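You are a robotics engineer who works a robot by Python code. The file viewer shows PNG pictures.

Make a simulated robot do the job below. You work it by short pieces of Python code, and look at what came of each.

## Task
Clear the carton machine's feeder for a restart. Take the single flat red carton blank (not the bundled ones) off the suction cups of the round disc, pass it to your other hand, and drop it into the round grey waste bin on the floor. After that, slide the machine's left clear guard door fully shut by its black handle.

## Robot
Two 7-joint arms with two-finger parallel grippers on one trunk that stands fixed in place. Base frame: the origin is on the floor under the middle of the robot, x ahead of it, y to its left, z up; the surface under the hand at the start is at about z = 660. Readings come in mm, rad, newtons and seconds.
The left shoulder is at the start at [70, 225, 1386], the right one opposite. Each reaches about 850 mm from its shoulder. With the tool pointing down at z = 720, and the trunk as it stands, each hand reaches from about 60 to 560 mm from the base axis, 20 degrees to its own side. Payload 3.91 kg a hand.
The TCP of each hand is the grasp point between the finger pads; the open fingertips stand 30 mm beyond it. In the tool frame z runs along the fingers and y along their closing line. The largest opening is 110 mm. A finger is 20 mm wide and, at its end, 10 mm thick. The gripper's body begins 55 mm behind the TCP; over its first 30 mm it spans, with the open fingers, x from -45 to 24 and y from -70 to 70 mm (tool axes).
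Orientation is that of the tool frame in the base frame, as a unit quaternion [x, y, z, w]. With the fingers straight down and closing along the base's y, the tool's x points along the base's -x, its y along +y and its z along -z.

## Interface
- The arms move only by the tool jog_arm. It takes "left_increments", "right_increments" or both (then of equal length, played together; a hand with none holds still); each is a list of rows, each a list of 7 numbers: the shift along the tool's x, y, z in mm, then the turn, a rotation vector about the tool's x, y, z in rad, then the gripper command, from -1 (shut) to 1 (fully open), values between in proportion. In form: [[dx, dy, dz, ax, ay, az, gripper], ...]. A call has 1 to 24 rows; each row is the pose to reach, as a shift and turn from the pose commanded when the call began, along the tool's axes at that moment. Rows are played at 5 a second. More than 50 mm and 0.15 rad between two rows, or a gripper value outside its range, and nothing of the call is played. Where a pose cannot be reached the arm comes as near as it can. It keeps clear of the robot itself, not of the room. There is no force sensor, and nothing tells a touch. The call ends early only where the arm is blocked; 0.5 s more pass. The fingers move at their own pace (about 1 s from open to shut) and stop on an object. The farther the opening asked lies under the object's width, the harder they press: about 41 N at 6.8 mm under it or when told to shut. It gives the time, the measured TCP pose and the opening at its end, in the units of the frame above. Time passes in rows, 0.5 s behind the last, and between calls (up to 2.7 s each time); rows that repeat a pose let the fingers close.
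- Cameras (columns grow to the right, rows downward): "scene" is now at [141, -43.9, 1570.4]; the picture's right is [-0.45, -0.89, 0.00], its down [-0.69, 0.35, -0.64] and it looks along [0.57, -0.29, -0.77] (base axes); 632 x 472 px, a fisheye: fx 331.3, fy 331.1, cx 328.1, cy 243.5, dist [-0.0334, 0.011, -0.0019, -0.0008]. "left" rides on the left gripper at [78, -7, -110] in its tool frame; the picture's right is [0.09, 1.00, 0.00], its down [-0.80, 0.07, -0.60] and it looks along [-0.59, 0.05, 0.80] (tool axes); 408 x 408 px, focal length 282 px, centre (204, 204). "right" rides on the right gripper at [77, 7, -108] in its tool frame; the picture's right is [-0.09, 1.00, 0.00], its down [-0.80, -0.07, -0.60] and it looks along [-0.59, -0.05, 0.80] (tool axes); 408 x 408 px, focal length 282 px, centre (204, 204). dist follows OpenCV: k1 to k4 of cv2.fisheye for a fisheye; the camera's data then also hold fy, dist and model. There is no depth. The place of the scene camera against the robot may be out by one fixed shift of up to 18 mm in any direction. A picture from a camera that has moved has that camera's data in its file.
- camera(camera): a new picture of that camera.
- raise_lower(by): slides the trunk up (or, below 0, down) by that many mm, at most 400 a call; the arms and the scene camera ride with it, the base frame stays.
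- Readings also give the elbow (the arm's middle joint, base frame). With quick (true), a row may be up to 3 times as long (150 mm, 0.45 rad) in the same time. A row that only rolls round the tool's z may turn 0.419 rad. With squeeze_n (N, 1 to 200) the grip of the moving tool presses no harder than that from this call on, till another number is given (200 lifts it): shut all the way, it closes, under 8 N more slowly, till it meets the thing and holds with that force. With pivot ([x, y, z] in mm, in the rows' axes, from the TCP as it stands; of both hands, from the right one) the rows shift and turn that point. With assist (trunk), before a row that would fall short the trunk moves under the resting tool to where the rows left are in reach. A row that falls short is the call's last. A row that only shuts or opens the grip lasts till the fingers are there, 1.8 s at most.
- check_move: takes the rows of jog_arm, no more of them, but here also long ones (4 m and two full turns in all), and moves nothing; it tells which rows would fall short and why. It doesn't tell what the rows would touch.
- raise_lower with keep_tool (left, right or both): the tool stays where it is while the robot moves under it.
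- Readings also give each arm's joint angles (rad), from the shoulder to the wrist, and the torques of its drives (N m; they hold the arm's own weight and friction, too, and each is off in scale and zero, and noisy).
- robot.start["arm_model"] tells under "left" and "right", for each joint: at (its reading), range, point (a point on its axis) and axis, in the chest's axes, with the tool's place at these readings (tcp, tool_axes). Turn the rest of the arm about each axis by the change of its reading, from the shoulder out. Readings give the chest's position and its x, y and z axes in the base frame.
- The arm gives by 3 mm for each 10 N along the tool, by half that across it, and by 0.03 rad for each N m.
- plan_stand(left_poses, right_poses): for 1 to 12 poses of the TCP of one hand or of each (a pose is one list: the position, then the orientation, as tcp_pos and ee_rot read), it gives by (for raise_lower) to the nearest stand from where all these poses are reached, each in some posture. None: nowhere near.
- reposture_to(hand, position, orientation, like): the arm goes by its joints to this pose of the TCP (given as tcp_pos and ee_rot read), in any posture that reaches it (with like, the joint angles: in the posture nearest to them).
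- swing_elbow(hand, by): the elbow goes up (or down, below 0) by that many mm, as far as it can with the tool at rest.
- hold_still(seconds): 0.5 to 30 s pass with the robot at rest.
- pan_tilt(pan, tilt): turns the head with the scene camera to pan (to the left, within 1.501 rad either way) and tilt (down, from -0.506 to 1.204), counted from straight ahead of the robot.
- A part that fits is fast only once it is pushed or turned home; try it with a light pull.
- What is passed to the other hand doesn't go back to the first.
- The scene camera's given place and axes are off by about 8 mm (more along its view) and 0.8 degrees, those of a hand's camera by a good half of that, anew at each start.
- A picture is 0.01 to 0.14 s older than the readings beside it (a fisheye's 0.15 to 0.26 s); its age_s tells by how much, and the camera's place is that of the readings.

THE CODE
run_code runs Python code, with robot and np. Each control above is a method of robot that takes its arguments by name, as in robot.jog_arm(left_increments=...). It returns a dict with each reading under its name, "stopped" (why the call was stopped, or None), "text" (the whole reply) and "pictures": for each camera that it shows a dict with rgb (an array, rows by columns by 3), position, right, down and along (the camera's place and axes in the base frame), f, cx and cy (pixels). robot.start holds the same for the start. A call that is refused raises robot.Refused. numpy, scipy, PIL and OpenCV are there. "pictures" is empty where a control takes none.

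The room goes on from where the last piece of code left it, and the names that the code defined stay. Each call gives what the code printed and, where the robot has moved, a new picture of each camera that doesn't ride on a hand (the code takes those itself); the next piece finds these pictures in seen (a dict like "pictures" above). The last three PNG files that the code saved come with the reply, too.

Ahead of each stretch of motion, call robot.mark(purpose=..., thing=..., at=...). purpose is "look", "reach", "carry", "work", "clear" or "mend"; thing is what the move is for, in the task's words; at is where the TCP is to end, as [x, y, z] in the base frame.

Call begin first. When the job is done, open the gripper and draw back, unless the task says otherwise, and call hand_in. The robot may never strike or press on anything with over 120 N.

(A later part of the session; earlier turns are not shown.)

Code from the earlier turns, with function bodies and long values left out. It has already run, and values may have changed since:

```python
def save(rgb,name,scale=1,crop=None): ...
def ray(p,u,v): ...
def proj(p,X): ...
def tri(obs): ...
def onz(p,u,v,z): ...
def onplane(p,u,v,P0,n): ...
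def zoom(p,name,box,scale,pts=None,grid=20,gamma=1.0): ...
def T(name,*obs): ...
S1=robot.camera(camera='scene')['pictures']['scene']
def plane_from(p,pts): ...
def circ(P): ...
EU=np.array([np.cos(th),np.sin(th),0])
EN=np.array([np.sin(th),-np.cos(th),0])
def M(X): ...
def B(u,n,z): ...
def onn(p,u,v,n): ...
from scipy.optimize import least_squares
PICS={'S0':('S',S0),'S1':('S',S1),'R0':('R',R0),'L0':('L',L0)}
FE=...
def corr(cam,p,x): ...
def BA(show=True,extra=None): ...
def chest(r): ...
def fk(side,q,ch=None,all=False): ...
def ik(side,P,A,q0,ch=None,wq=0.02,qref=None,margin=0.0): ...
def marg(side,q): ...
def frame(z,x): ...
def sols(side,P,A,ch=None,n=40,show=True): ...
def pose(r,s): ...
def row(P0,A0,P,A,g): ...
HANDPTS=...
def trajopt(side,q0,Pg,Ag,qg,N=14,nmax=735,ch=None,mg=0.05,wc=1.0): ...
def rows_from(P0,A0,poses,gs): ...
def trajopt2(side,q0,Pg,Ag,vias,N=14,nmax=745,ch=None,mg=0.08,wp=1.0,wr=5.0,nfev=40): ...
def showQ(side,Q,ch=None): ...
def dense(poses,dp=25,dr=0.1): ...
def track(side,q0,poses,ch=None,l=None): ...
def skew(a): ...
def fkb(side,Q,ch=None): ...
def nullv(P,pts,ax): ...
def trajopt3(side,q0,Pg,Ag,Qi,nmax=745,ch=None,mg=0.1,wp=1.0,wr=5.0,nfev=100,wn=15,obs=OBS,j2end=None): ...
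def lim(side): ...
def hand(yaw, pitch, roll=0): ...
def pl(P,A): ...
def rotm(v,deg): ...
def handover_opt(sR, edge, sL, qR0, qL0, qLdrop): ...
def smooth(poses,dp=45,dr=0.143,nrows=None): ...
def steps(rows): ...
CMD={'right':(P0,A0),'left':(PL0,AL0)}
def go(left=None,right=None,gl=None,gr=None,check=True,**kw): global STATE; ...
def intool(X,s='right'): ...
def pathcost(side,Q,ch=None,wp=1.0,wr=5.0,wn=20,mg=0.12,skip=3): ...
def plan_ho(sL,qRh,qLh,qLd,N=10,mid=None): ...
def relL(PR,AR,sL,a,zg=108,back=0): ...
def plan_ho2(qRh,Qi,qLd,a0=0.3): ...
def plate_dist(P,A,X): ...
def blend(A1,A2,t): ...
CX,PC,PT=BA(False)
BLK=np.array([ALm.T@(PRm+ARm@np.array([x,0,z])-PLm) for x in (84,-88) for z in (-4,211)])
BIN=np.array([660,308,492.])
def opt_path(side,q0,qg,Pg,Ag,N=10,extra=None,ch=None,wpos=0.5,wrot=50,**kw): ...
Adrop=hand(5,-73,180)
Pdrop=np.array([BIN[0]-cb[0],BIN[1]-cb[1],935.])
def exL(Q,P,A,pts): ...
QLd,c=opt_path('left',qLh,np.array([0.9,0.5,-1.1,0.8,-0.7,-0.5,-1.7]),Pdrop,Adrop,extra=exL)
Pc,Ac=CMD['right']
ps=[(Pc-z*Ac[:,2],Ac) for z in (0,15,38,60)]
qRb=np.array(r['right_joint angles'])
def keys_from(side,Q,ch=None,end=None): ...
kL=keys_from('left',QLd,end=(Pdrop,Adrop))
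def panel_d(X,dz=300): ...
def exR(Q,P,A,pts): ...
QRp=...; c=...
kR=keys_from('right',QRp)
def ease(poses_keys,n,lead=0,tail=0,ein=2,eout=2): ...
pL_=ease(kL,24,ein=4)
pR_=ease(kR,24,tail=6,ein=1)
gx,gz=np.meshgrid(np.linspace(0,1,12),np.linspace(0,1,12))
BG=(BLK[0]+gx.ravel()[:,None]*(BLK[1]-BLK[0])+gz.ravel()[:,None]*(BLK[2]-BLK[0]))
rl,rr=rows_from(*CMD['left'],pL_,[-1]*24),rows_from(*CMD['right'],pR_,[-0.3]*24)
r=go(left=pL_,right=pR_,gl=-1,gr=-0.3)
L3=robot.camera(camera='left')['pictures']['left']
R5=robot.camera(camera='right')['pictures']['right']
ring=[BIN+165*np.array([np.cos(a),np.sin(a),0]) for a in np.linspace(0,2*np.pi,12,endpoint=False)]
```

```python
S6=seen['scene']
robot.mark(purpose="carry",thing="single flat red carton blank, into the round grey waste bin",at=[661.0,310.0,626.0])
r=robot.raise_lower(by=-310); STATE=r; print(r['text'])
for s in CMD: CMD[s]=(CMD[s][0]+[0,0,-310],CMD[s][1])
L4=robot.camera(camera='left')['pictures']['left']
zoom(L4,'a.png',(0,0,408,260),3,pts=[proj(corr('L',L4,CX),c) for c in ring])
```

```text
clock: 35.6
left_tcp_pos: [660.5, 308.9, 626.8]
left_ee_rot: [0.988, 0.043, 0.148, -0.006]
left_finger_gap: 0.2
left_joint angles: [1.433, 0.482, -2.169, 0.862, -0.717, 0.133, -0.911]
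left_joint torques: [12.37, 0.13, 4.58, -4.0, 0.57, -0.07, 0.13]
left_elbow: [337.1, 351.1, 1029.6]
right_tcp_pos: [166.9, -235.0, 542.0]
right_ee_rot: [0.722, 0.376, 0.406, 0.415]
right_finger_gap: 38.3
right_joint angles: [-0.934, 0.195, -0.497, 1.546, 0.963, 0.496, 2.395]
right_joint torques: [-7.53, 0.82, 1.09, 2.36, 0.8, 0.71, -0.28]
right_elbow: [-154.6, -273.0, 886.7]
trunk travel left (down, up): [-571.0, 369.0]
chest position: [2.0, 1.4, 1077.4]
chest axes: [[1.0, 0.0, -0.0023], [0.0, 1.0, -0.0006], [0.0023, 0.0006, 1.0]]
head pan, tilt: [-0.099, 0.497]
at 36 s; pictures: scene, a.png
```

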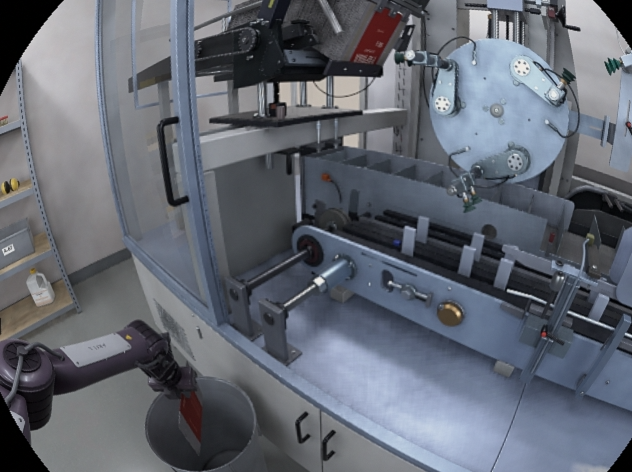

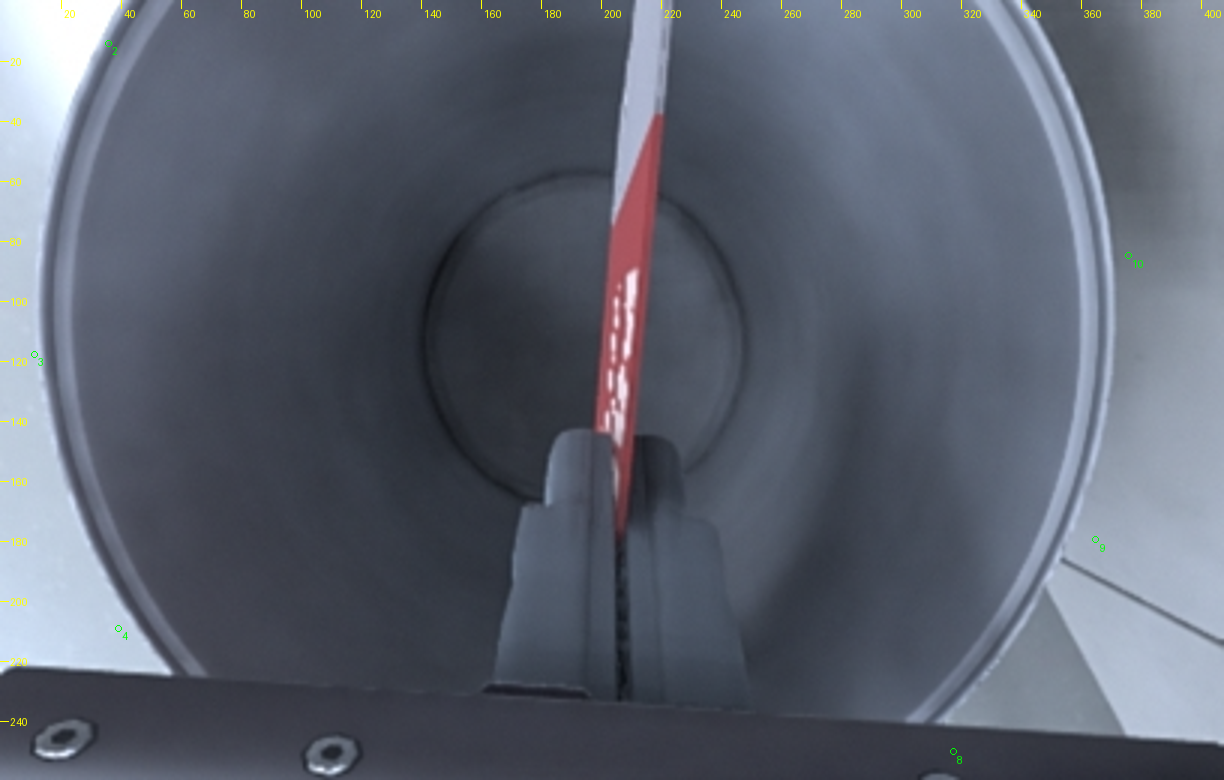

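```python
S7=seen['scene']
robot.mark(purpose="clear",thing="single flat red carton blank (drop into the waste bin)",at=[660.5,309.0,627.0])
r=go(left=[CMD['left']],gl=-0.1)
L5=robot.camera(camera='left')['pictures']['left']
zoom(L5,'a.png',(0,0,408,260),3)
zoom(S7,'b.png',(130,90,260,340),4)
```

```text
left 1 (np.float64(0.0), np.float64(0.0), np.float64(0.0))
every row is in reach
stopped None clock 36.5
left M [688.2 241.6 626.5] err [-1.5 -2.6  1.5] [-0.004  0.003  0.003] gap 48.7 
 q [1.431, 0.478, -2.169, 0.855, -0.719, 0.14, -0.913] 
 tau [12.58, 0.15, 4.75, -3.71, 0.42, -0.09, 0.11] elbow [342.1, 349.4, 1027.7]
at 37 s; pictures: scene, a.png, b.png
```

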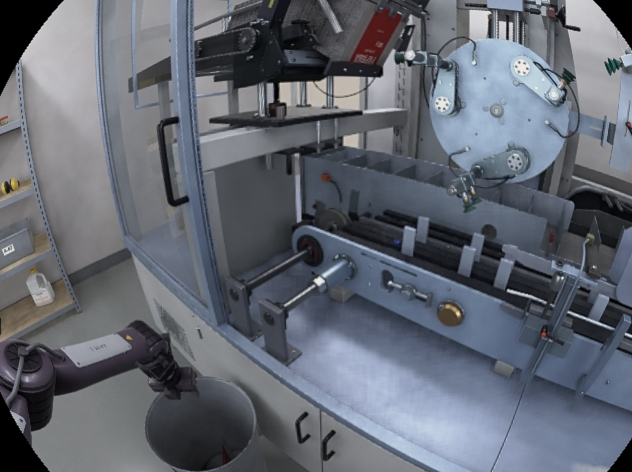

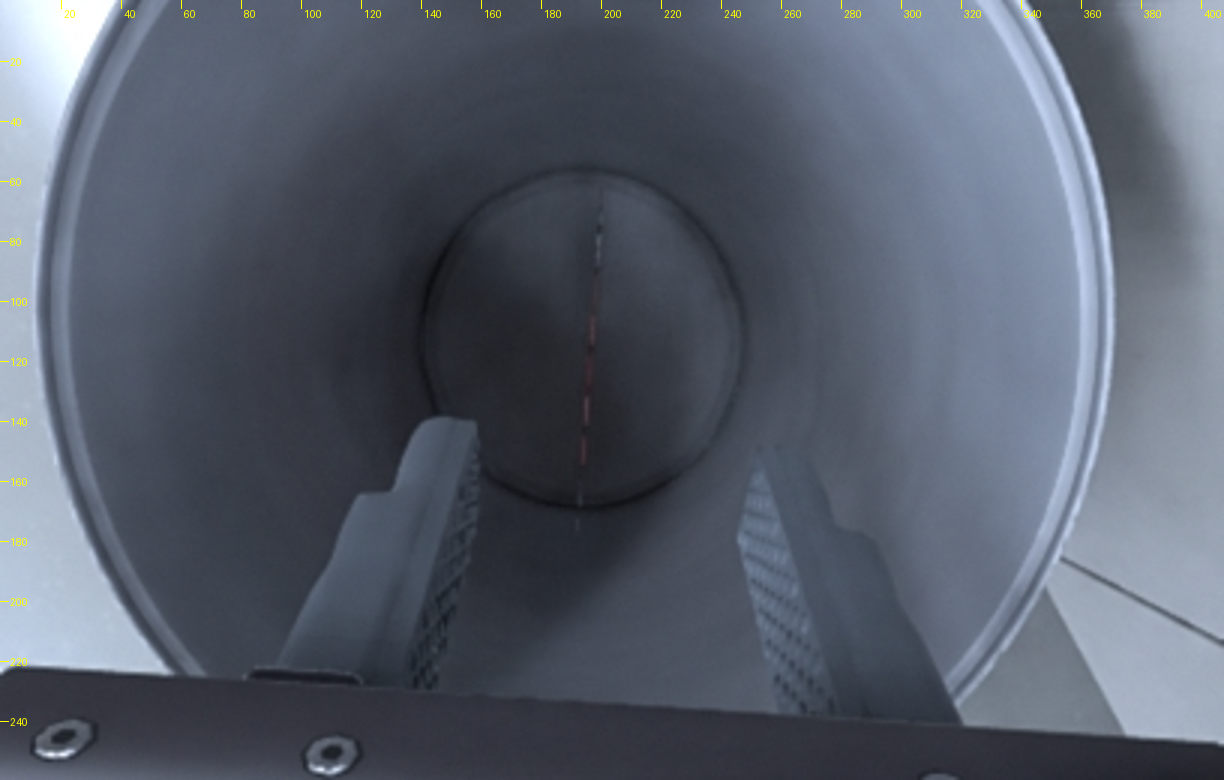

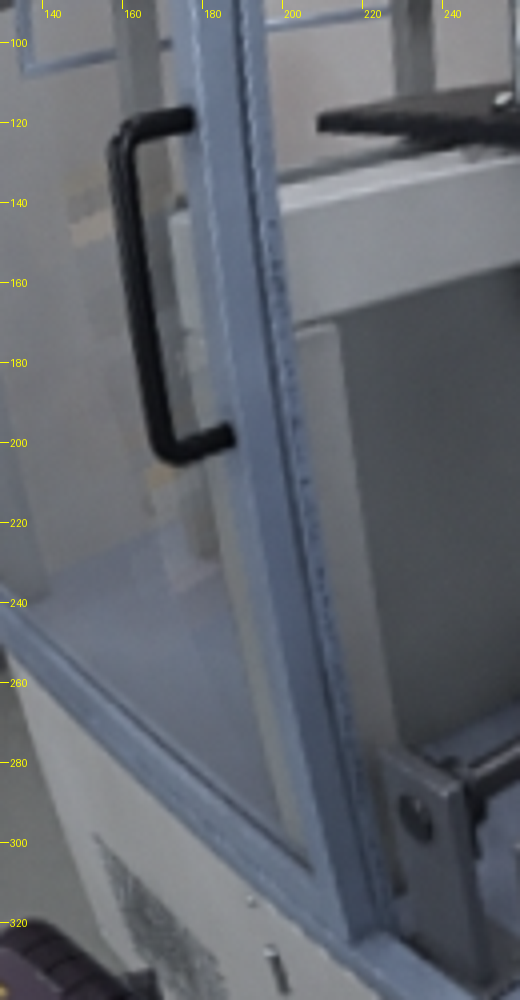

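```python
S7c=corr('S',S7,CX)
names=['gold','reddot','bolt','ycube','rodup','rodlow','hub2','dhole','pbolt','pcorn','dfoot','cabseam','hfootT','hfootB','hbendT','hbendB','wdot','wrod']
print({i:(n,proj(S7c,PT[n]).round(1)) for i,n in enumerate(names)})
pts=[proj(S7c,PT[n]) for n in names]
zoom(S7,'a.png',(110,230,350,472),5,pts=pts)
zoom(S7,'b.png',(420,200,632,400),5,pts=pts)
zoom(S7,'c.png',(140,100,220,220),9,pts=pts)
```

```text
{0: ('gold', array([449.2, 313.6])), 1: ('reddot', array([542.1, 333.6])), 2: ('bolt', array([593.2, 266.9])), 3: ('ycube', array([589.3, 236.5])), 4: ('rodup', array([553.,  93.])), 5: ('rodlow', array([450.2, 189.5])), 6: ('hub2', array([515.5, 157.7])), 7: ('dhole', array([528.7, 117.4])), 8: ('pbolt', array([293.4, 351.2])), 9: ('pcorn', array([301.7, 352.8])), 10: ('dfoot', array([217.3, 325.3])), 11: ('cabseam', array([320.1, 410.2])), 12: ('hfootT', array([176.4, 120.4])), 13: ('hfootB', array([186.8, 199.4])), 14: ('hbendT', array([160.2, 126.5])), 15: ('hbendB', array([171.6, 202.3])), 16: ('wdot', array([448.5, 287.1])), 17: ('wrod', array([506.4, 288.7]))}
at 37 s; pictures: a.png, b.png, c.png
```

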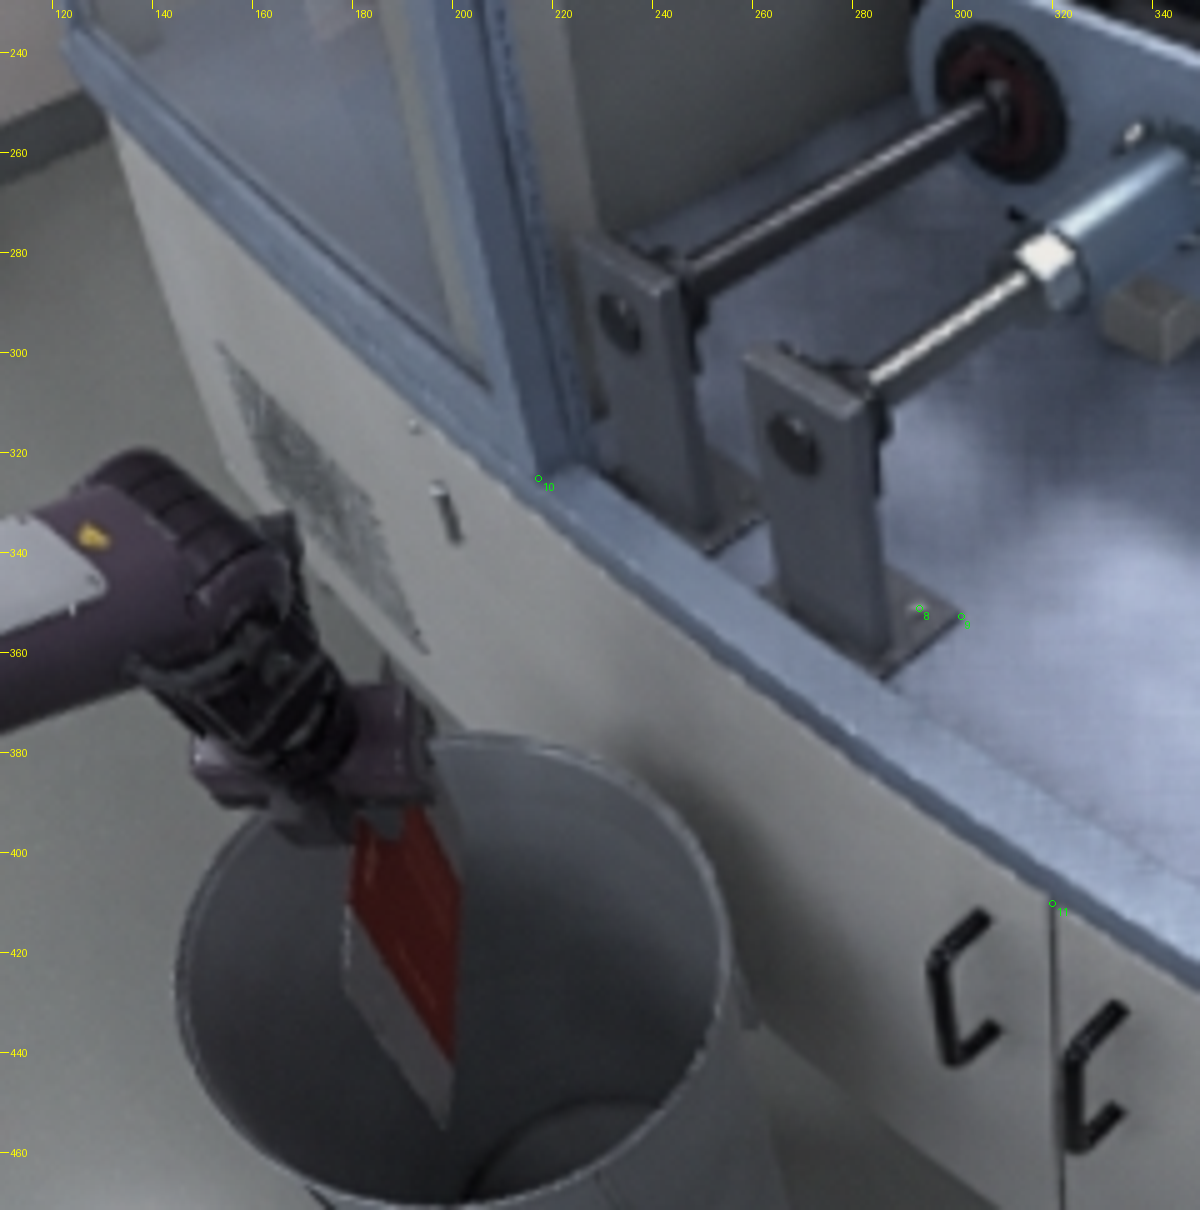

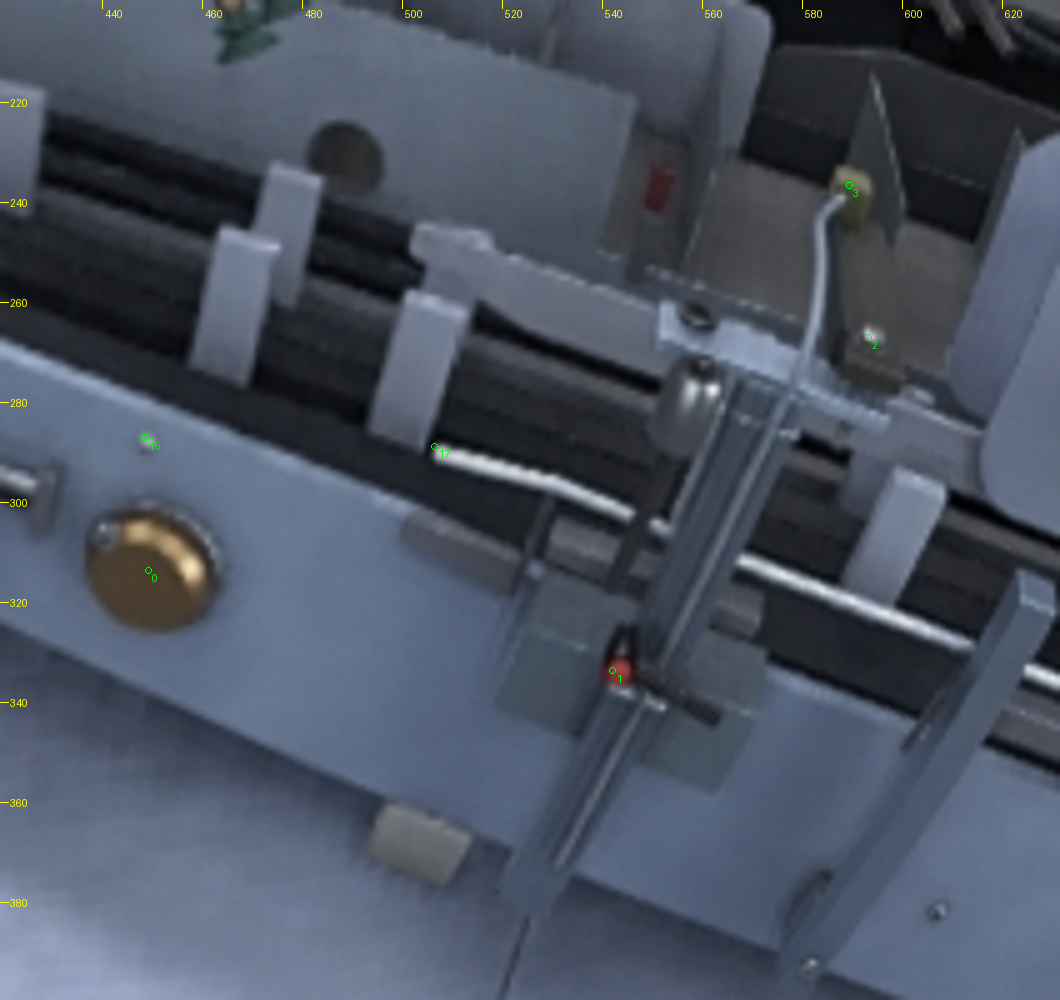

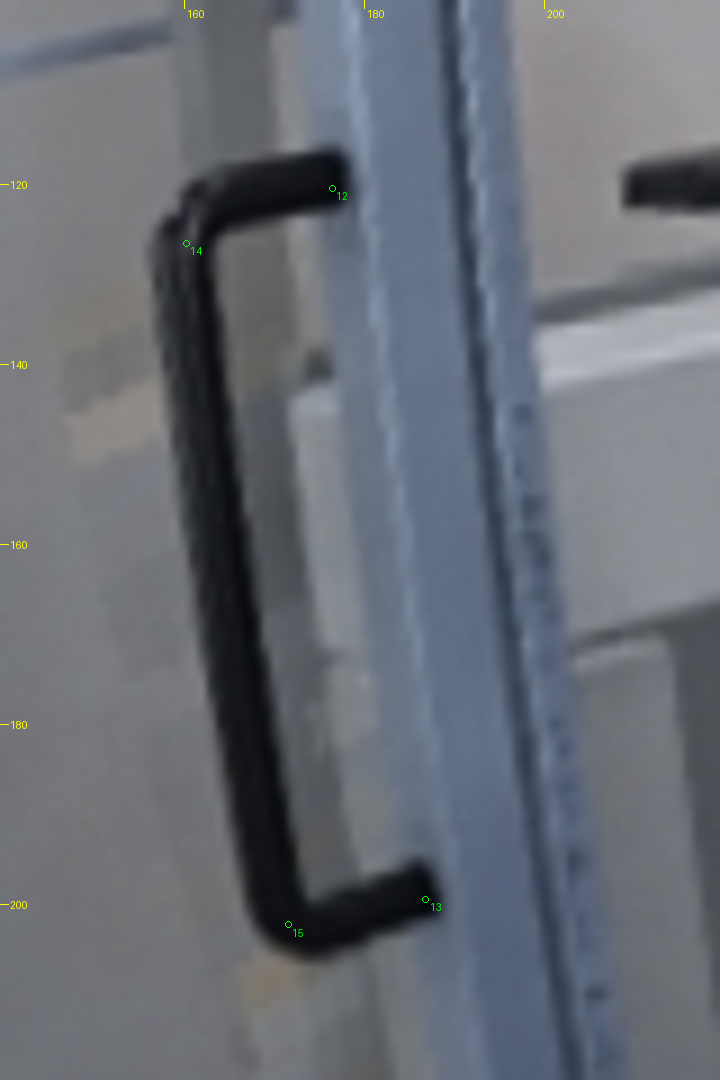

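```python
PICS['S7']=('S',S7); PICS['S6']=('S',S6); PICS['L3']=('L',L3); PICS['R5']=('R',R5)
for n,uv in {'gold':(449.7,313.3),'reddot':(543.3,333.7),'bolt':(594,266.5),'ycube':(590,237),'pbolt':(293,351),'pcorn':(302.5,352.8),'hfootT':(177,119),'hfootB':(187,198.3),'hbendT':(160.2,124.5),'hbendB':(171.5,202.3),'wdot':(448.8,287.6),'redblk':(551.3,237.3),'cabseam':(320,411)}.items(): FE[n]['S7']=uv
FE['reddot']['R5']=(324.7,86)
FE['dfoot'].pop('R0',None); FE['dfoot']['S7']=(217,325.5); FE['dfoot']['S0']=(159,295.5)
FE['cabh1']={'S7':(306.5,412.5),'L3':(363,178.5),'S0':(247,341.5),'L0':(175.7,102)}
FE['cabh2']={'S7':(334,431),'L3':(381,213),'S0':(271,350.3),'L0':(159.3,84)}
FE['cabseam2']['L3']=(294.5,155)
FE.pop('cabseam')
CX,PC,PT=BA(False); print(CX)
for n in ('hfootT','hfootB','hbendT','hbendB','dfoot','cabh1','cabh2','cabseam2','reddot','pbolt'): print(n,M(PT[n]).round(1),{k:(proj(PC[k],PT[n])-uv).round(1).tolist() for k,uv in FE[n].items()})
zoom(R5,'a.png',(60,0,260,240),5)
zoom(S7,'b.png',(300,360,480,472),6,gamma=1.3)
```

```text
[ -0.07   -0.031   8.291   0.004   0.007   0.003  -0.166   2.736   2.42   -0.006   0.007  -0.003  -1.825   1.275 -11.077  -0.005  -0.005  -0.004   4.967
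   6.159 -12.667]
hfootT [ 783.3  432.1 1227.8] {'S0': [0.0, -0.2], 'S1': [0.2, 0.5], 'S3': [0.2, -0.4], 'S7': [-0.4, 0.1]}
hfootB [ 783.9  432.6 1047.1] {'S0': [-0.2, -0.2], 'S1': [0.1, 0.1], 'S3': [0.2, -0.0], 'S7': [-0.2, 0.1]}
hbendT [ 785.5  393.5 1223.6] {'S0': [-0.2, -0.1], 'S1': [-0.0, 0.6], 'S3': [0.2, -0.5], 'S7': [-0.0, 0.1]}
hbendB [ 782.3  392.7 1051.3] {'S0': [0.3, -0.2], 'S1': [-0.3, 0.3], 'S3': [-0.1, -0.2], 'S7': [0.1, 0.0]}
dfoot [771.1 434.3 678.4] {'S0': [-0.4, 0.3], 'L0': [-0.2, 0.1], 'S7': [0.3, -0.0]}
cabh1 [446.8 438.2 579.1] {'S7': [-0.4, 0.1], 'L3': [0.0, 0.0], 'S0': [0.5, 0.2], 'L0': [-0.2, 0.6]}
cabh2 [362.6 440.4 576.6] {'S7': [-0.4, -0.1], 'L3': [-0.1, 0.1], 'S0': [0.6, -0.2], 'L0': [-0.1, 0.1]}
cabseam2 [404.1 440.9 144.8] {'S0': [0.1, -0.1], 'L0': [0.3, -0.2], 'L3': [0.2, -0.1]}
reddot [ 43.2 683.4 885.5] {'S0': [0.4, 0.1], 'S1': [0.2, 0.1], 'R0': [-0.3, 0.1], 'S3': [-0.8, 0.2], 'S2': [0.1, -1.5], 'L1': [0.9, 0.3], 'S7': [-0.6, -0.1], 'R5': [-0.2, -0.4]}
pbolt [551.6 512.9 674.5] {'S0': [-0.1, 0.2], 'L0': [0.0, 0.3], 'R0': [0.2, -0.0], 'S7': [0.3, 0.1]}
at 37 s; pictures: a.png, b.png
```

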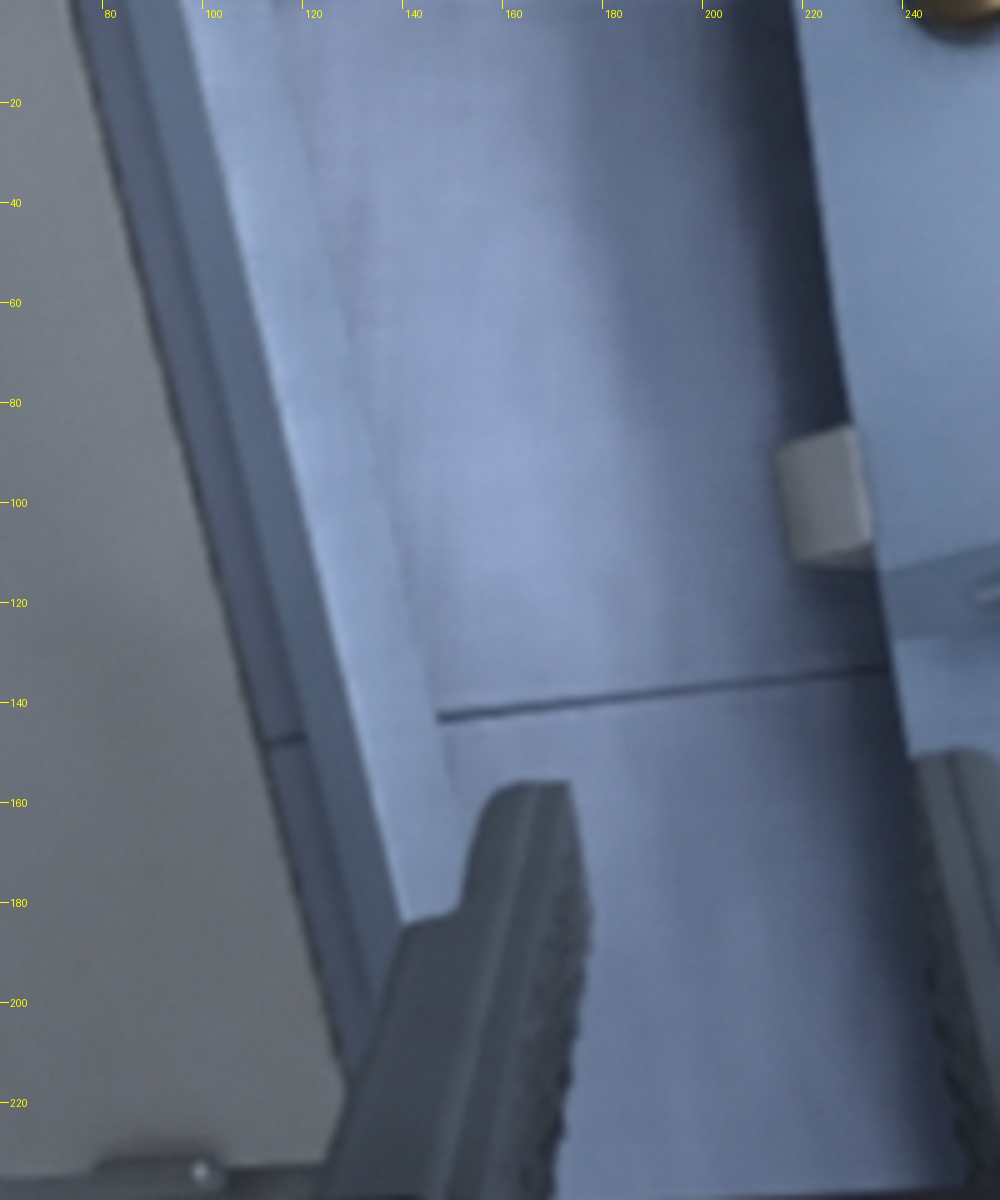

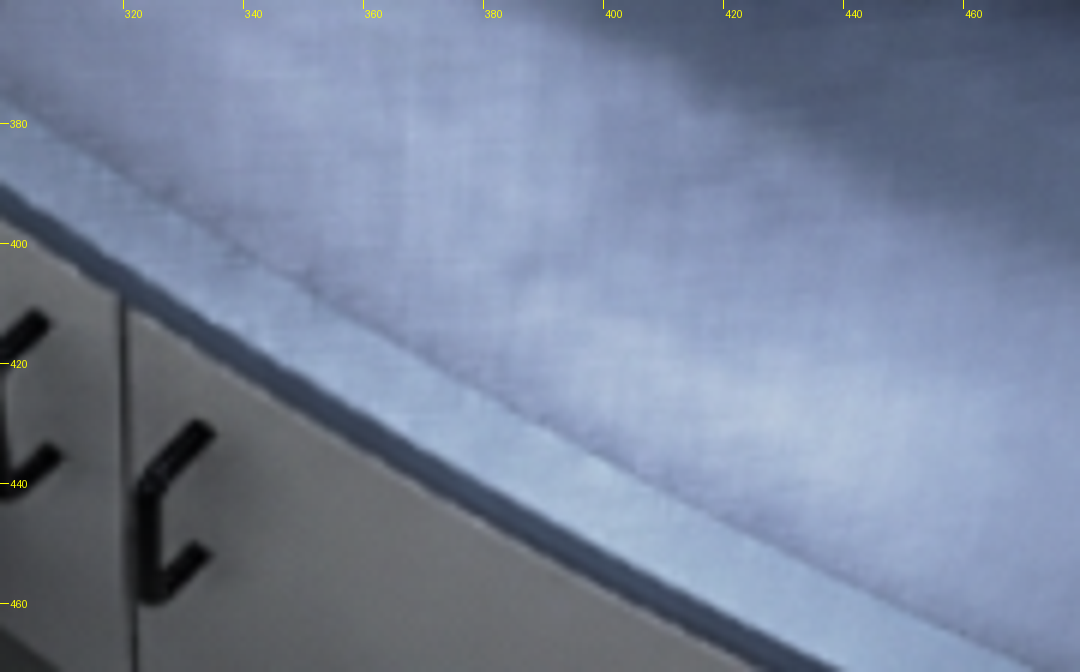

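```python
from scipy.ndimage import map_coordinates, gaussian_filter
def edge_pts(k,us,n0=432,z0=678,w=5):
    p=PC[k]; g=gaussian_filter(p['rgb'][...,2].astype(float),0.6); out=[]; H_,W_=g.shape
    for u in us:
        a=proj(p,B(u,n0,z0)); t=proj(p,B(u+5,n0,z0))-a; t/=np.linalg.norm(t); d=proj(p,B(u,n0+5,z0))-a; d-=t*(d@t); d/=np.linalg.norm(d)
        if not(8<a[0]<W_-8 and 8<a[1]<(H_-8 if k[0]=='S' else 215)): continue
        s=np.arange(-w,w+.01,.25); prof=np.mean([map_coordinates(g,[(a[1]+d[1]*s+t[1]*j),(a[0]+d[0]*s+t[0]*j)],order=1) for j in (-2,-1,0,1,2)],0)
        gr=np.gradient(prof); i=gr.argmax(); ww=np.maximum(gr-gr[i]*.5,0)*(abs(s-s[i])<2)
        if gr[i]>2: out.append((k,a+d*(s@ww/ww.sum()),u))
    return out
EP=[]
for k,us in (('S0',range(-230,720,50)),('S7',range(250,720,40)),('S6',range(450,720,50)),('L0',range(100,720,50)),('L3',range(450,760,40)),('R0',range(300,720,50)),('R5',range(-20,300,30))):
    EP+=edge_pts(k,us)
def lres(v):
    t=np.radians(v[0]); e=np.array([np.cos(t),np.sin(t),0]); nn=np.array([np.sin(t),-np.cos(t),0]); X0=B(400,v[1],v[2]); out=[]
    for k,uv,u in EP:
        o,d=ray(PC[k],*uv); c=np.cross(d,e); c/=np.linalg.norm(c); out.append((X0-o)@c)
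    return np.array(out)
s=least_squares(lres,[44.4,432,678],loss='soft_l1'); print(s.x)
rs=lres(s.x)
for k in ('S0','S7','S6','L0','L3','R0','R5'): print(k,[(u,round(float(x),1)) for (kk,uv,u),x in zip(EP,rs) if kk==k])
print('seam',onn(PC['R5'],118,147,436), 'right door foot',M(onz(PC['S2'],469,280,678)),M(onz(PC['S2'],545,211,678)))
print('right handle',onn(PC['S2'],518,148,432),onn(PC['S2'],502,200,432))
X,e=tri([(PC['S2'],502,200),(PC['L1'],334,218)]); print(M(X),e)
X,e=tri([(PC['S2'],518,148),(PC['L1'],376,201)]); print(M(X),e)
print('far corner',M(tri([(PC['S7'],121.5,238),(PC['S0'],45.5,239),(PC['S3'],137.5,293)])[0]))
zoom(S6,'a.png',(80,0,260,140),6)
zoom(S1,'b.png',(0,0,632,130),2)
```

```text
[ 45.016 433.331 675.328]
S0 [(-230, 0.7), (-180, 0.7), (-130, 0.6), (-80, 0.3), (-30, 0.2), (20, 0.0), (70, 0.1), (120, -0.4), (170, -0.0), (220, -0.5), (270, -0.4), (320, -0.3), (370, -0.7), (420, 0.3), (470, -0.7), (520, -0.4), (570, -0.6), (620, -0.2), (670, 0.2)]
S7 [(250, -0.2), (290, -0.4), (330, -0.1), (370, -0.1), (410, -0.2), (450, -0.1), (490, 0.2), (530, 0.5), (570, 0.1), (610, 0.5), (650, 0.4), (690, 1.2)]
S6 [(450, -0.4), (500, -0.5), (550, -0.3), (600, -0.2), (650, -0.9), (700, -0.0)]
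L0 [(100, -2.1), (150, -1.9), (200, -1.9), (250, -1.5), (300, -1.5), (350, -1.1), (400, -0.6), (450, -0.8), (500, -0.7), (550, -0.6), (600, -0.4), (650, 0.1), (700, 0.3)]
L3 [(450, -0.2), (490, -0.1), (530, 0.0), (570, 0.1), (610, 0.1), (650, 0.3), (690, 0.4), (730, 0.6)]
R0 [(300, 0.3), (350, 0.7), (400, 1.2), (450, 1.0), (500, 1.1), (550, 2.2), (600, 0.9), (650, 0.2), (700, 0.7)]
R5 [(-20, 1.1), (10, 0.8), (40, 0.8), (70, 0.8), (100, 0.8), (130, 0.3)]
seam [  3.486 436.    654.485] right door foot [-886.995  441.862  678.   ] [-1686.112   453.364   678.   ]
right handle [-851.702  432.    1243.257] [-862.211  432.    1063.752]
[-888.499  442.042 1049.909] [1.694 1.694]
[-878.851  441.655 1232.273] [0.574 0.574]
far corner [1589.211  417.184  688.957]
at 37 s; pictures: a.png, b.png
```

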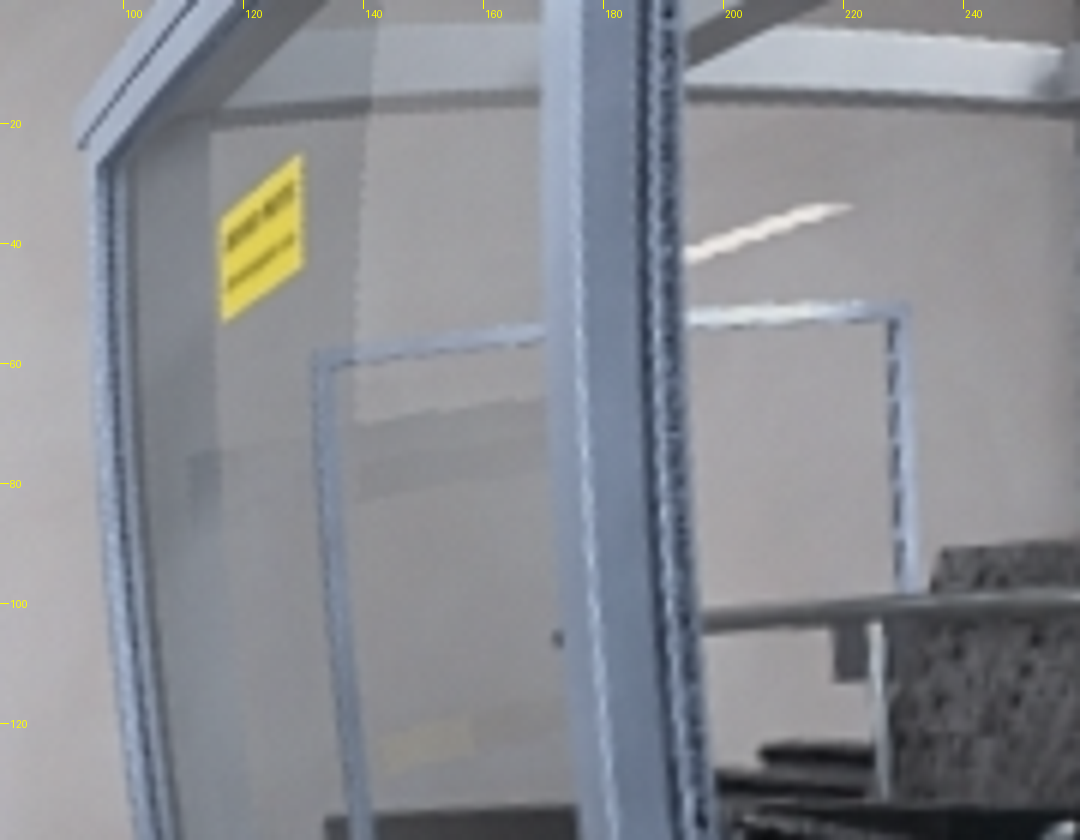

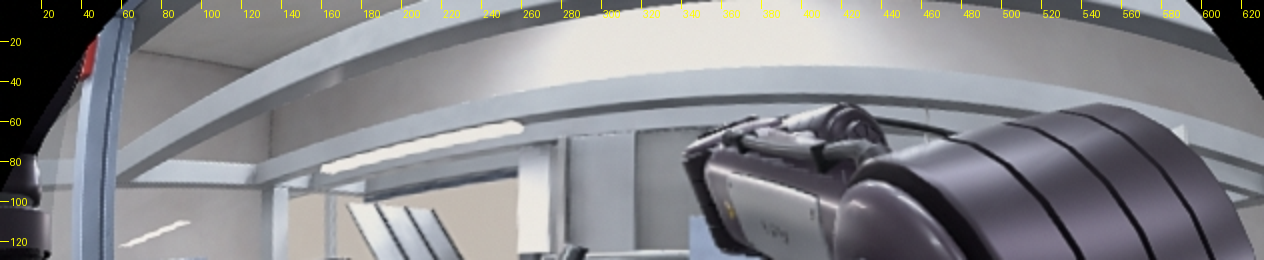

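```python
th=np.radians(45.0); EU=np.array([np.cos(th),np.sin(th),0]); EN=np.array([np.sin(th),-np.cos(th),0])
for n in ('hfootT','hfootB','hbendT','hbendB','dfoot'): print(n,M(PT[n]).round(1))
UB=M(PT['hfootT'])[0]*.5+M(PT['hfootB'])[0]*.5
for k,uv in (('S7',(164.7,162)),('S3',(187.5,283)),('S0',(79,204.5))): print(k,M(onplane(PC[k],*uv,UB*EU,EU)).round(1))
NB=398.; ZB=1140.
def doorpose(u,yaw,z=ZB,d=6,n=None,pitch=0):
    A=hand(yaw,pitch,180); return B(u,NB if n is None else n,z)-d*A[:,2],A
CHlow=chest(STATE); qLd=np.array(STATE['left_joint angles'])
def testdoor(D,y0,y1,z=ZB,show=False,pitch=0):
    Pa,Aa=doorpose(UB,y0,z,pitch=pitch)
    P0_,A0_=CMD['left'][0]+[0,0,D],CMD['left'][1]
    pre=(Pa-75*Aa[:,2],Aa)
    seq=[(0.5*(P0_+pre[0])-40*Aa[:,2],blend(A0_,Aa,0.55)),pre,(Pa,Aa)]+[doorpose(UB+(-60-UB)*t,y0+(y1-y0)*t,z,pitch=pitch) for t in np.linspace(0,1,11)[1:]]
    sh=[(p-[0,0,D],a) for p,a in seq]
    t=robot.check_move(left_increments=rows_from(*CMD['left'],sh,[0]*30))['text']
    print(D,y0,y1,z,pitch,t[:150])
    if show:
        ps,idx=dense([fk('left',qLd,CHlow)]+sh); Qe,er=track('left',qLd,ps,CHlow)
        for i in idx: print('   ',Qe[i].round(2),er[i].round(2),(fk('left',Qe[i],CHlow,all=True)[2][3]+[0,0,D]).round())
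for D in (0,150,310):
    for y0,y1 in ((-25,-70),(-25,-85)):
        testdoor(D,y0,y1,show=(y1==-85))
```

```text
hfootT [ 778.7  440.2 1227.8]
hfootB [ 779.3  440.8 1047.1]
hbendT [ 781.3  401.7 1223.6]
hbendB [ 778.2  400.8 1051.3]
dfoot [766.5 442.3 678.4]
S7 [ 779.   400.4 1142.9]
S3 [ 779.   397.9 1149.2]
S0 [ 779.   398.4 1139.8]
0 -25 -70 1140.0 0 left hand would fall short: row 13 (row 13: the arm would meet the robot's body; short by 24.0 mm and 0.017 rad; the last pose is in reach with the tr
0 -25 -85 1140.0 0 every row is in reach
    [ 1.43  0.48 -2.17  0.86 -0.72  0.14 -0.91] [0. 0.] [ 337.  350. 1028.]
    [ 1.85  1.13 -2.11  1.63 -0.3  -0.13 -1.26] [0. 0.] [ 209.  490. 1107.]
    [ 1.94  1.   -1.94  1.32  0.03  0.14 -1.37] [0. 0.] [ 236.  469. 1135.]
    [ 1.84  0.72 -1.91  0.96  0.07  0.22 -1.31] [0. 0.] [ 299.  409. 1134.]
    [ 1.91  0.85 -1.92  1.31  0.05  0.11 -1.34] [0. 0.] [ 269.  441. 1141.]
    [ 1.95  0.93 -1.91  1.57  0.04  0.04 -1.35] [0. 0.] [ 249.  456. 1143.]
    [ 1.98  0.97 -1.9   1.78  0.03 -0.03 -1.34] [0. 0.] [ 240.  463. 1146.]
    [ 2.    0.96 -1.88  1.95  0.02 -0.1  -1.33] [0. 0.] [ 241.  461. 1150.]
    [ 2.01  0.9  -1.86  2.07  0.02 -0.18 -1.3 ] [0. 0.] [ 252.  450. 1158.]
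    [ 2.02  0.79 -1.82  2.16  0.02 -0.27 -1.26] [0. 0.] [ 271.  427. 1170.]
    [ 2.02  0.64 -1.77  2.2   0.02 -0.36 -1.21] [0. 0.] [ 296.  390. 1184.]
    [ 2.02  0.44 -1.72  2.18  0.02 -0.44 -1.17] [0. 0.] [ 319.  338. 1197.]
    [ 2.03  0.23 -1.66  2.12  0.01 -0.49 -1.13] [0. 0.] [ 334.  275. 1207.]
    [ 2.04 -0.   -1.61  2.   -0.   -0.51 -1.1 ] [0. 0.] [ 335.  206. 1212.]
150 -25 -70 1140.0 0 left hand would fall short: row 13 (row 13: the arm would meet the robot's body; short by 23.0 mm and 0.017 rad; the last pose is in reach with the tr
150 -25 -85 1140.0 0 every row is in reach
    [ 1.43  0.48 -2.17  0.86 -0.72  0.14 -0.91] [0. 0.] [ 337.  350. 1178.]
    [ 1.68  1.06 -2.16  1.54 -0.1  -0.15 -1.29] [0. 0.] [ 228.  481. 1234.]
    [ 1.66  0.96 -2.04  1.28  0.38  0.1  -1.41] [0. 0.] [ 253.  463. 1235.]
    [ 1.57  0.68 -1.98  0.91  0.37  0.17 -1.32] [0. 0.] [ 311.  402. 1220.]
    [ 1.65  0.82 -2.02  1.27  0.37  0.07 -1.41] [0. 0.] [ 284.  434. 1236.]
    [ 1.7   0.89 -2.05  1.54  0.38  0.   -1.48] [0. 0.] [ 268.  450. 1243.]
    [ 1.72  0.92 -2.07  1.75  0.38 -0.06 -1.55] [0. 0.] [ 261.  455. 1247.]
    [ 1.73  0.91 -2.07  1.92  0.39 -0.12 -1.61] [0. 0.] [ 264.  452. 1248.]
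    [ 1.72  0.84 -2.07  2.05  0.41 -0.2  -1.66] [0. 0.] [ 278.  439. 1249.]
    [ 1.69  0.73 -2.05  2.13  0.43 -0.28 -1.7 ] [0. 0.] [ 301.  414. 1247.]
    [ 1.66  0.57 -2.02  2.17  0.44 -0.37 -1.74] [0. 0.] [ 328.  374. 1242.]
    [ 1.62  0.38 -1.98  2.15  0.44 -0.46 -1.76] [0. 0.] [ 352.  320. 1235.]
    [ 1.59  0.16 -1.93  2.09  0.41 -0.51 -1.75] [0. 0.] [ 366.  257. 1226.]
    [ 1.55 -0.06 -1.89  1.98  0.37 -0.53 -1.73] [0. 0.] [ 365.  189. 1216.]
310 -25 -70 1140.0 0 every row is in reach
310 -25 -85 1140.0 0 every row is in reach
    [ 1.43  0.48 -2.17  0.86 -0.72  0.14 -0.91] [0. 0.] [ 337.  350. 1338.]
    [ 1.49  0.95 -2.2   1.39  0.1  -0.14 -1.29] [0. 0.] [ 253.  462. 1361.]
    [ 1.28  0.74 -2.07  0.9   0.72  0.13 -1.35] [0. 0.] [ 288.  415. 1311.]
    [ 1.12  0.28 -1.73  0.15  0.58  0.48 -1.35] [0.01 0.  ] [ 330.  292. 1257.]
    [ 1.09  0.25 -2.57  0.03  0.97  0.02 -0.66] [24.42  0.06] [ 320.  290. 1237.]
    [-1.15  2.57 -0.18  1.37 -1.47 -2.01 -3.  ] [468.56   1.61] [ 303.  393. 1471.]
    [-1.15  2.57 -0.07  1.5  -1.47 -2.01 -3.  ] [456.65   1.77] [ 304.  392. 1471.]
    [-1.15  2.57  0.07  1.63 -1.47 -2.01 -3.  ] [445.1    1.95] [ 305.  389. 1472.]
    [-1.15  2.57  0.2   1.78 -1.47 -2.01 -3.  ] [435.89   2.12] [ 306.  387. 1473.]
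    [-1.15  2.57  0.34  1.94 -1.47 -2.01 -3.  ] [429.82   2.29] [ 307.  385. 1474.]
    [-1.15  2.57  0.48  2.1  -1.47 -2.01 -3.  ] [428.62   2.44] [ 308.  383. 1476.]
    [-1.15  2.57  0.63  2.25 -1.47 -2.01 -3.  ] [434.79   2.57] [ 309.  380. 1478.]
    [-1.15  2.57  0.79  2.4  -1.47 -2.01 -3.  ] [451.15   2.68] [ 309.  378. 1480.]
    [-1.15  2.57  0.95  2.51 -1.47 -2.01 -3.  ] [489.65   2.74] [ 309.  377. 1483.]
at 37 s; pictures: scene
```

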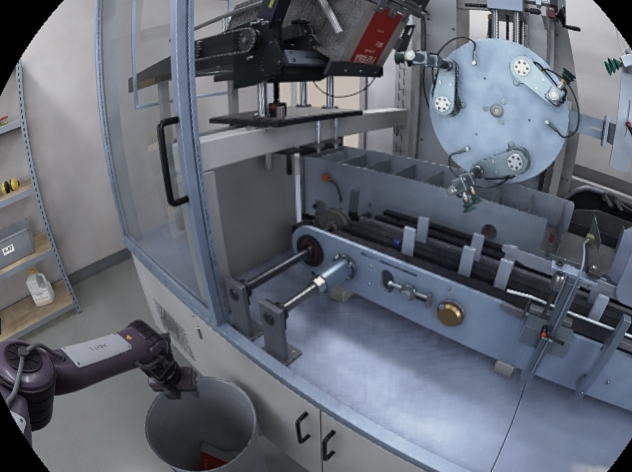

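```python
def doorpose(u,yaw,z=ZB,d=10,n=None,pitch=0):
    A=hand(yaw,pitch,180); return B(u,NB if n is None else n,z)-d*A[:,2],A
def maxtravel(D,y0,y1,z):
    Pa,Aa=doorpose(UB,y0,z); P0_,A0_=CMD['left'][0]+[0,0,D],CMD['left'][1]; pre=(Pa-75*Aa[:,2],Aa)
    us=list(range(-45,-150,-10))
    seq=[(0.5*(P0_+pre[0])-40*Aa[:,2],blend(A0_,Aa,0.55)),pre,(Pa,Aa)]+[doorpose(UB+(-25-UB)*t,y0+(y1-y0)*t,z) for t in np.linspace(0,1,9)[1:]]+[doorpose(u,y1,z) for u in us]
    t=robot.check_move(left_increments=rows_from(*CMD['left'],[(p-[0,0,D],a) for p,a in seq],[-0.7]*30))['text']
    import re
    m=re.search(r'row (\d+)',t)
    print(D,y0,y1,z,'ok' if not m else ('fails at u=%s'%(us[int(m.group(1))-12] if int(m.group(1))>=12 else 'early'),t[t.find('('):][:70]))
for D in (0,150,220):
    for z in (1110,1140,1185):
        for y1 in (-75,-82):
            maxtravel(D,-27,y1,z)
```

```text
0 -27 -75 1110 ('fails at u=-75', "(row 15: the arm would meet the robot's body; short by 12.0 mm and 0.0")
0 -27 -82 1110 ('fails at u=-105', "(row 18: the arm would meet the robot's body; short by 8.0 mm and 0.0 ")
0 -27 -75 1140 ('fails at u=-75', "(row 15: the arm would meet the robot's body; short by 12.0 mm and 0.0")
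0 -27 -82 1140 ('fails at u=-105', "(row 18: the arm would meet the robot's body; short by 8.0 mm and 0.0 ")
0 -27 -75 1185 ('fails at u=-75', "(row 15: the arm would meet the robot's body; short by 4.0 mm and 0.0 ")
0 -27 -82 1185 ('fails at u=-115', "(row 19: the arm would meet the robot's body; short by 5.0 mm and 0.0 ")
150 -27 -75 1110 ('fails at u=-75', "(row 15: the arm would meet the robot's body; short by 12.0 mm and 0.0")
150 -27 -82 1110 ('fails at u=-105', "(row 18: the arm would meet the robot's body; short by 7.0 mm and 0.0 ")
150 -27 -75 1140 ('fails at u=-75', "(row 15: the arm would meet the robot's body; short by 11.0 mm and 0.0")
150 -27 -82 1140 ('fails at u=-105', "(row 18: the arm would meet the robot's body; short by 7.0 mm and 0.0 ")
150 -27 -75 1185 ('fails at u=-75', "(row 15: the arm would meet the robot's body; short by 13.0 mm and 0.0")
150 -27 -82 1185 ('fails at u=-105', "(row 18: the arm would meet the robot's body; short by 7.0 mm and 0.0 ")
220 -27 -75 1110 ('fails at u=-75', "(row 15: the arm would meet the robot's body; short by 12.0 mm and 0.0")
220 -27 -82 1110 ('fails at u=-105', "(row 18: the arm would meet the robot's body; short by 6.0 mm and 0.0 ")
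220 -27 -75 1140 ('fails at u=-75', "(row 15: the arm would meet the robot's body; short by 11.0 mm and 0.0")
220 -27 -82 1140 ('fails at u=-105', "(row 18: the arm would meet the robot's body; short by 7.0 mm and 0.0 ")
220 -27 -75 1185 ('fails at u=-75', "(row 15: the arm would meet the robot's body; short by 11.0 mm and 0.0")
220 -27 -82 1185 ('fails at u=-105', "(row 18: the arm would meet the robot's body; short by 7.0 mm and 0.0 ")
at 37 s; pictures: scene
```

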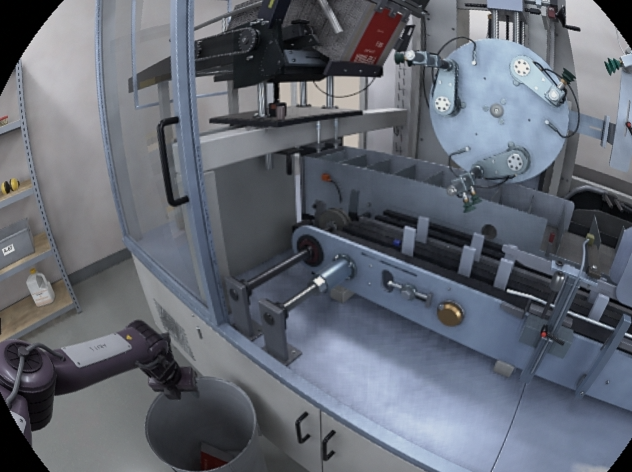

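```python
robot.mark(purpose="reach",thing="black handle of the left guard door",at=[823.0,273.0,1135.0])
r=robot.raise_lower(by=220); STATE=r
for s in CMD: CMD[s]=(CMD[s][0]+[0,0,220],CMD[s][1])
print(r['stopped'],r['left_tcp_pos'],CMD['left'][0],r['right_tcp_pos'],r['chest position'])
ZB=1135.; Y0=-25
Pa,Aa=doorpose(UB,Y0,ZB); pre=(Pa-65*Aa[:,2],Aa)
P0_,A0_=CMD['left']
kk=[CMD['left'],(0.5*(P0_+pre[0])-25*Aa[:,2]+[0,0,25],blend(A0_,Aa,0.55)),(pre[0]-28*Aa[:,2]-[0,0,14],blend(A0_,Aa,0.94)),pre]
ps=ease(kk,13,ein=1,eout=1)
for p,a in ps: print(M(p).round(),((p+HANDPTS*[1,.7,1]@a.T)@EN).max().round())
r=go(left=ps,gl=-0.1)
L6=robot.camera(camera='left')['pictures']['left']
zoom(L6,'a.png',(0,0,408,260),3,pts=[proj(corr('L',L6,CX),x) for x in (PT['hfootT'],PT['hfootB'],PT['hbendT'],PT['hbendB'],B(UB,NB,ZB),B(UB,NB,ZB+50),B(UB,NB,ZB-50))])
```

```text
None [661.5, 308.2, 846.0] [663.577 308.106 845.   ] [166.1, -234.8, 762.3] [3.4, 0.6, 1296.0]
[689. 253. 858.] 301.0
[692. 257. 885.] 306.0
[696. 260. 911.] 310.0
[699. 263. 938.] 313.0
[703. 265. 964.] 316.0
[707. 266. 989.] 317.0
[ 712.  266. 1015.] 317.0
[ 716.  265. 1039.] 316.0
[ 722.  266. 1063.] 316.0
[ 728.  272. 1086.] 320.0
[ 737.  285. 1108.] 332.0
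[ 748.  312. 1127.] 356.0
[ 753.  328. 1135.] 371.0
left 13 (np.float64(34.5), np.float64(0.117), np.float64(0.117))
every row is in reach
stopped None clock 44.0
left M [ 751.5  323.7 1136.9] err [-1.9 -3.8  1.9] [0.002 0.001 0.004] gap 48.7 
 q [1.524, 0.908, -2.075, 1.206, 0.534, 0.084, -1.414] 
 tau [11.12, 0.21, 8.7, -2.13, 1.9, -0.15, 0.14] elbow [268.6, 449.8, 1274.6]
at 44 s; pictures: scene, a.png
```

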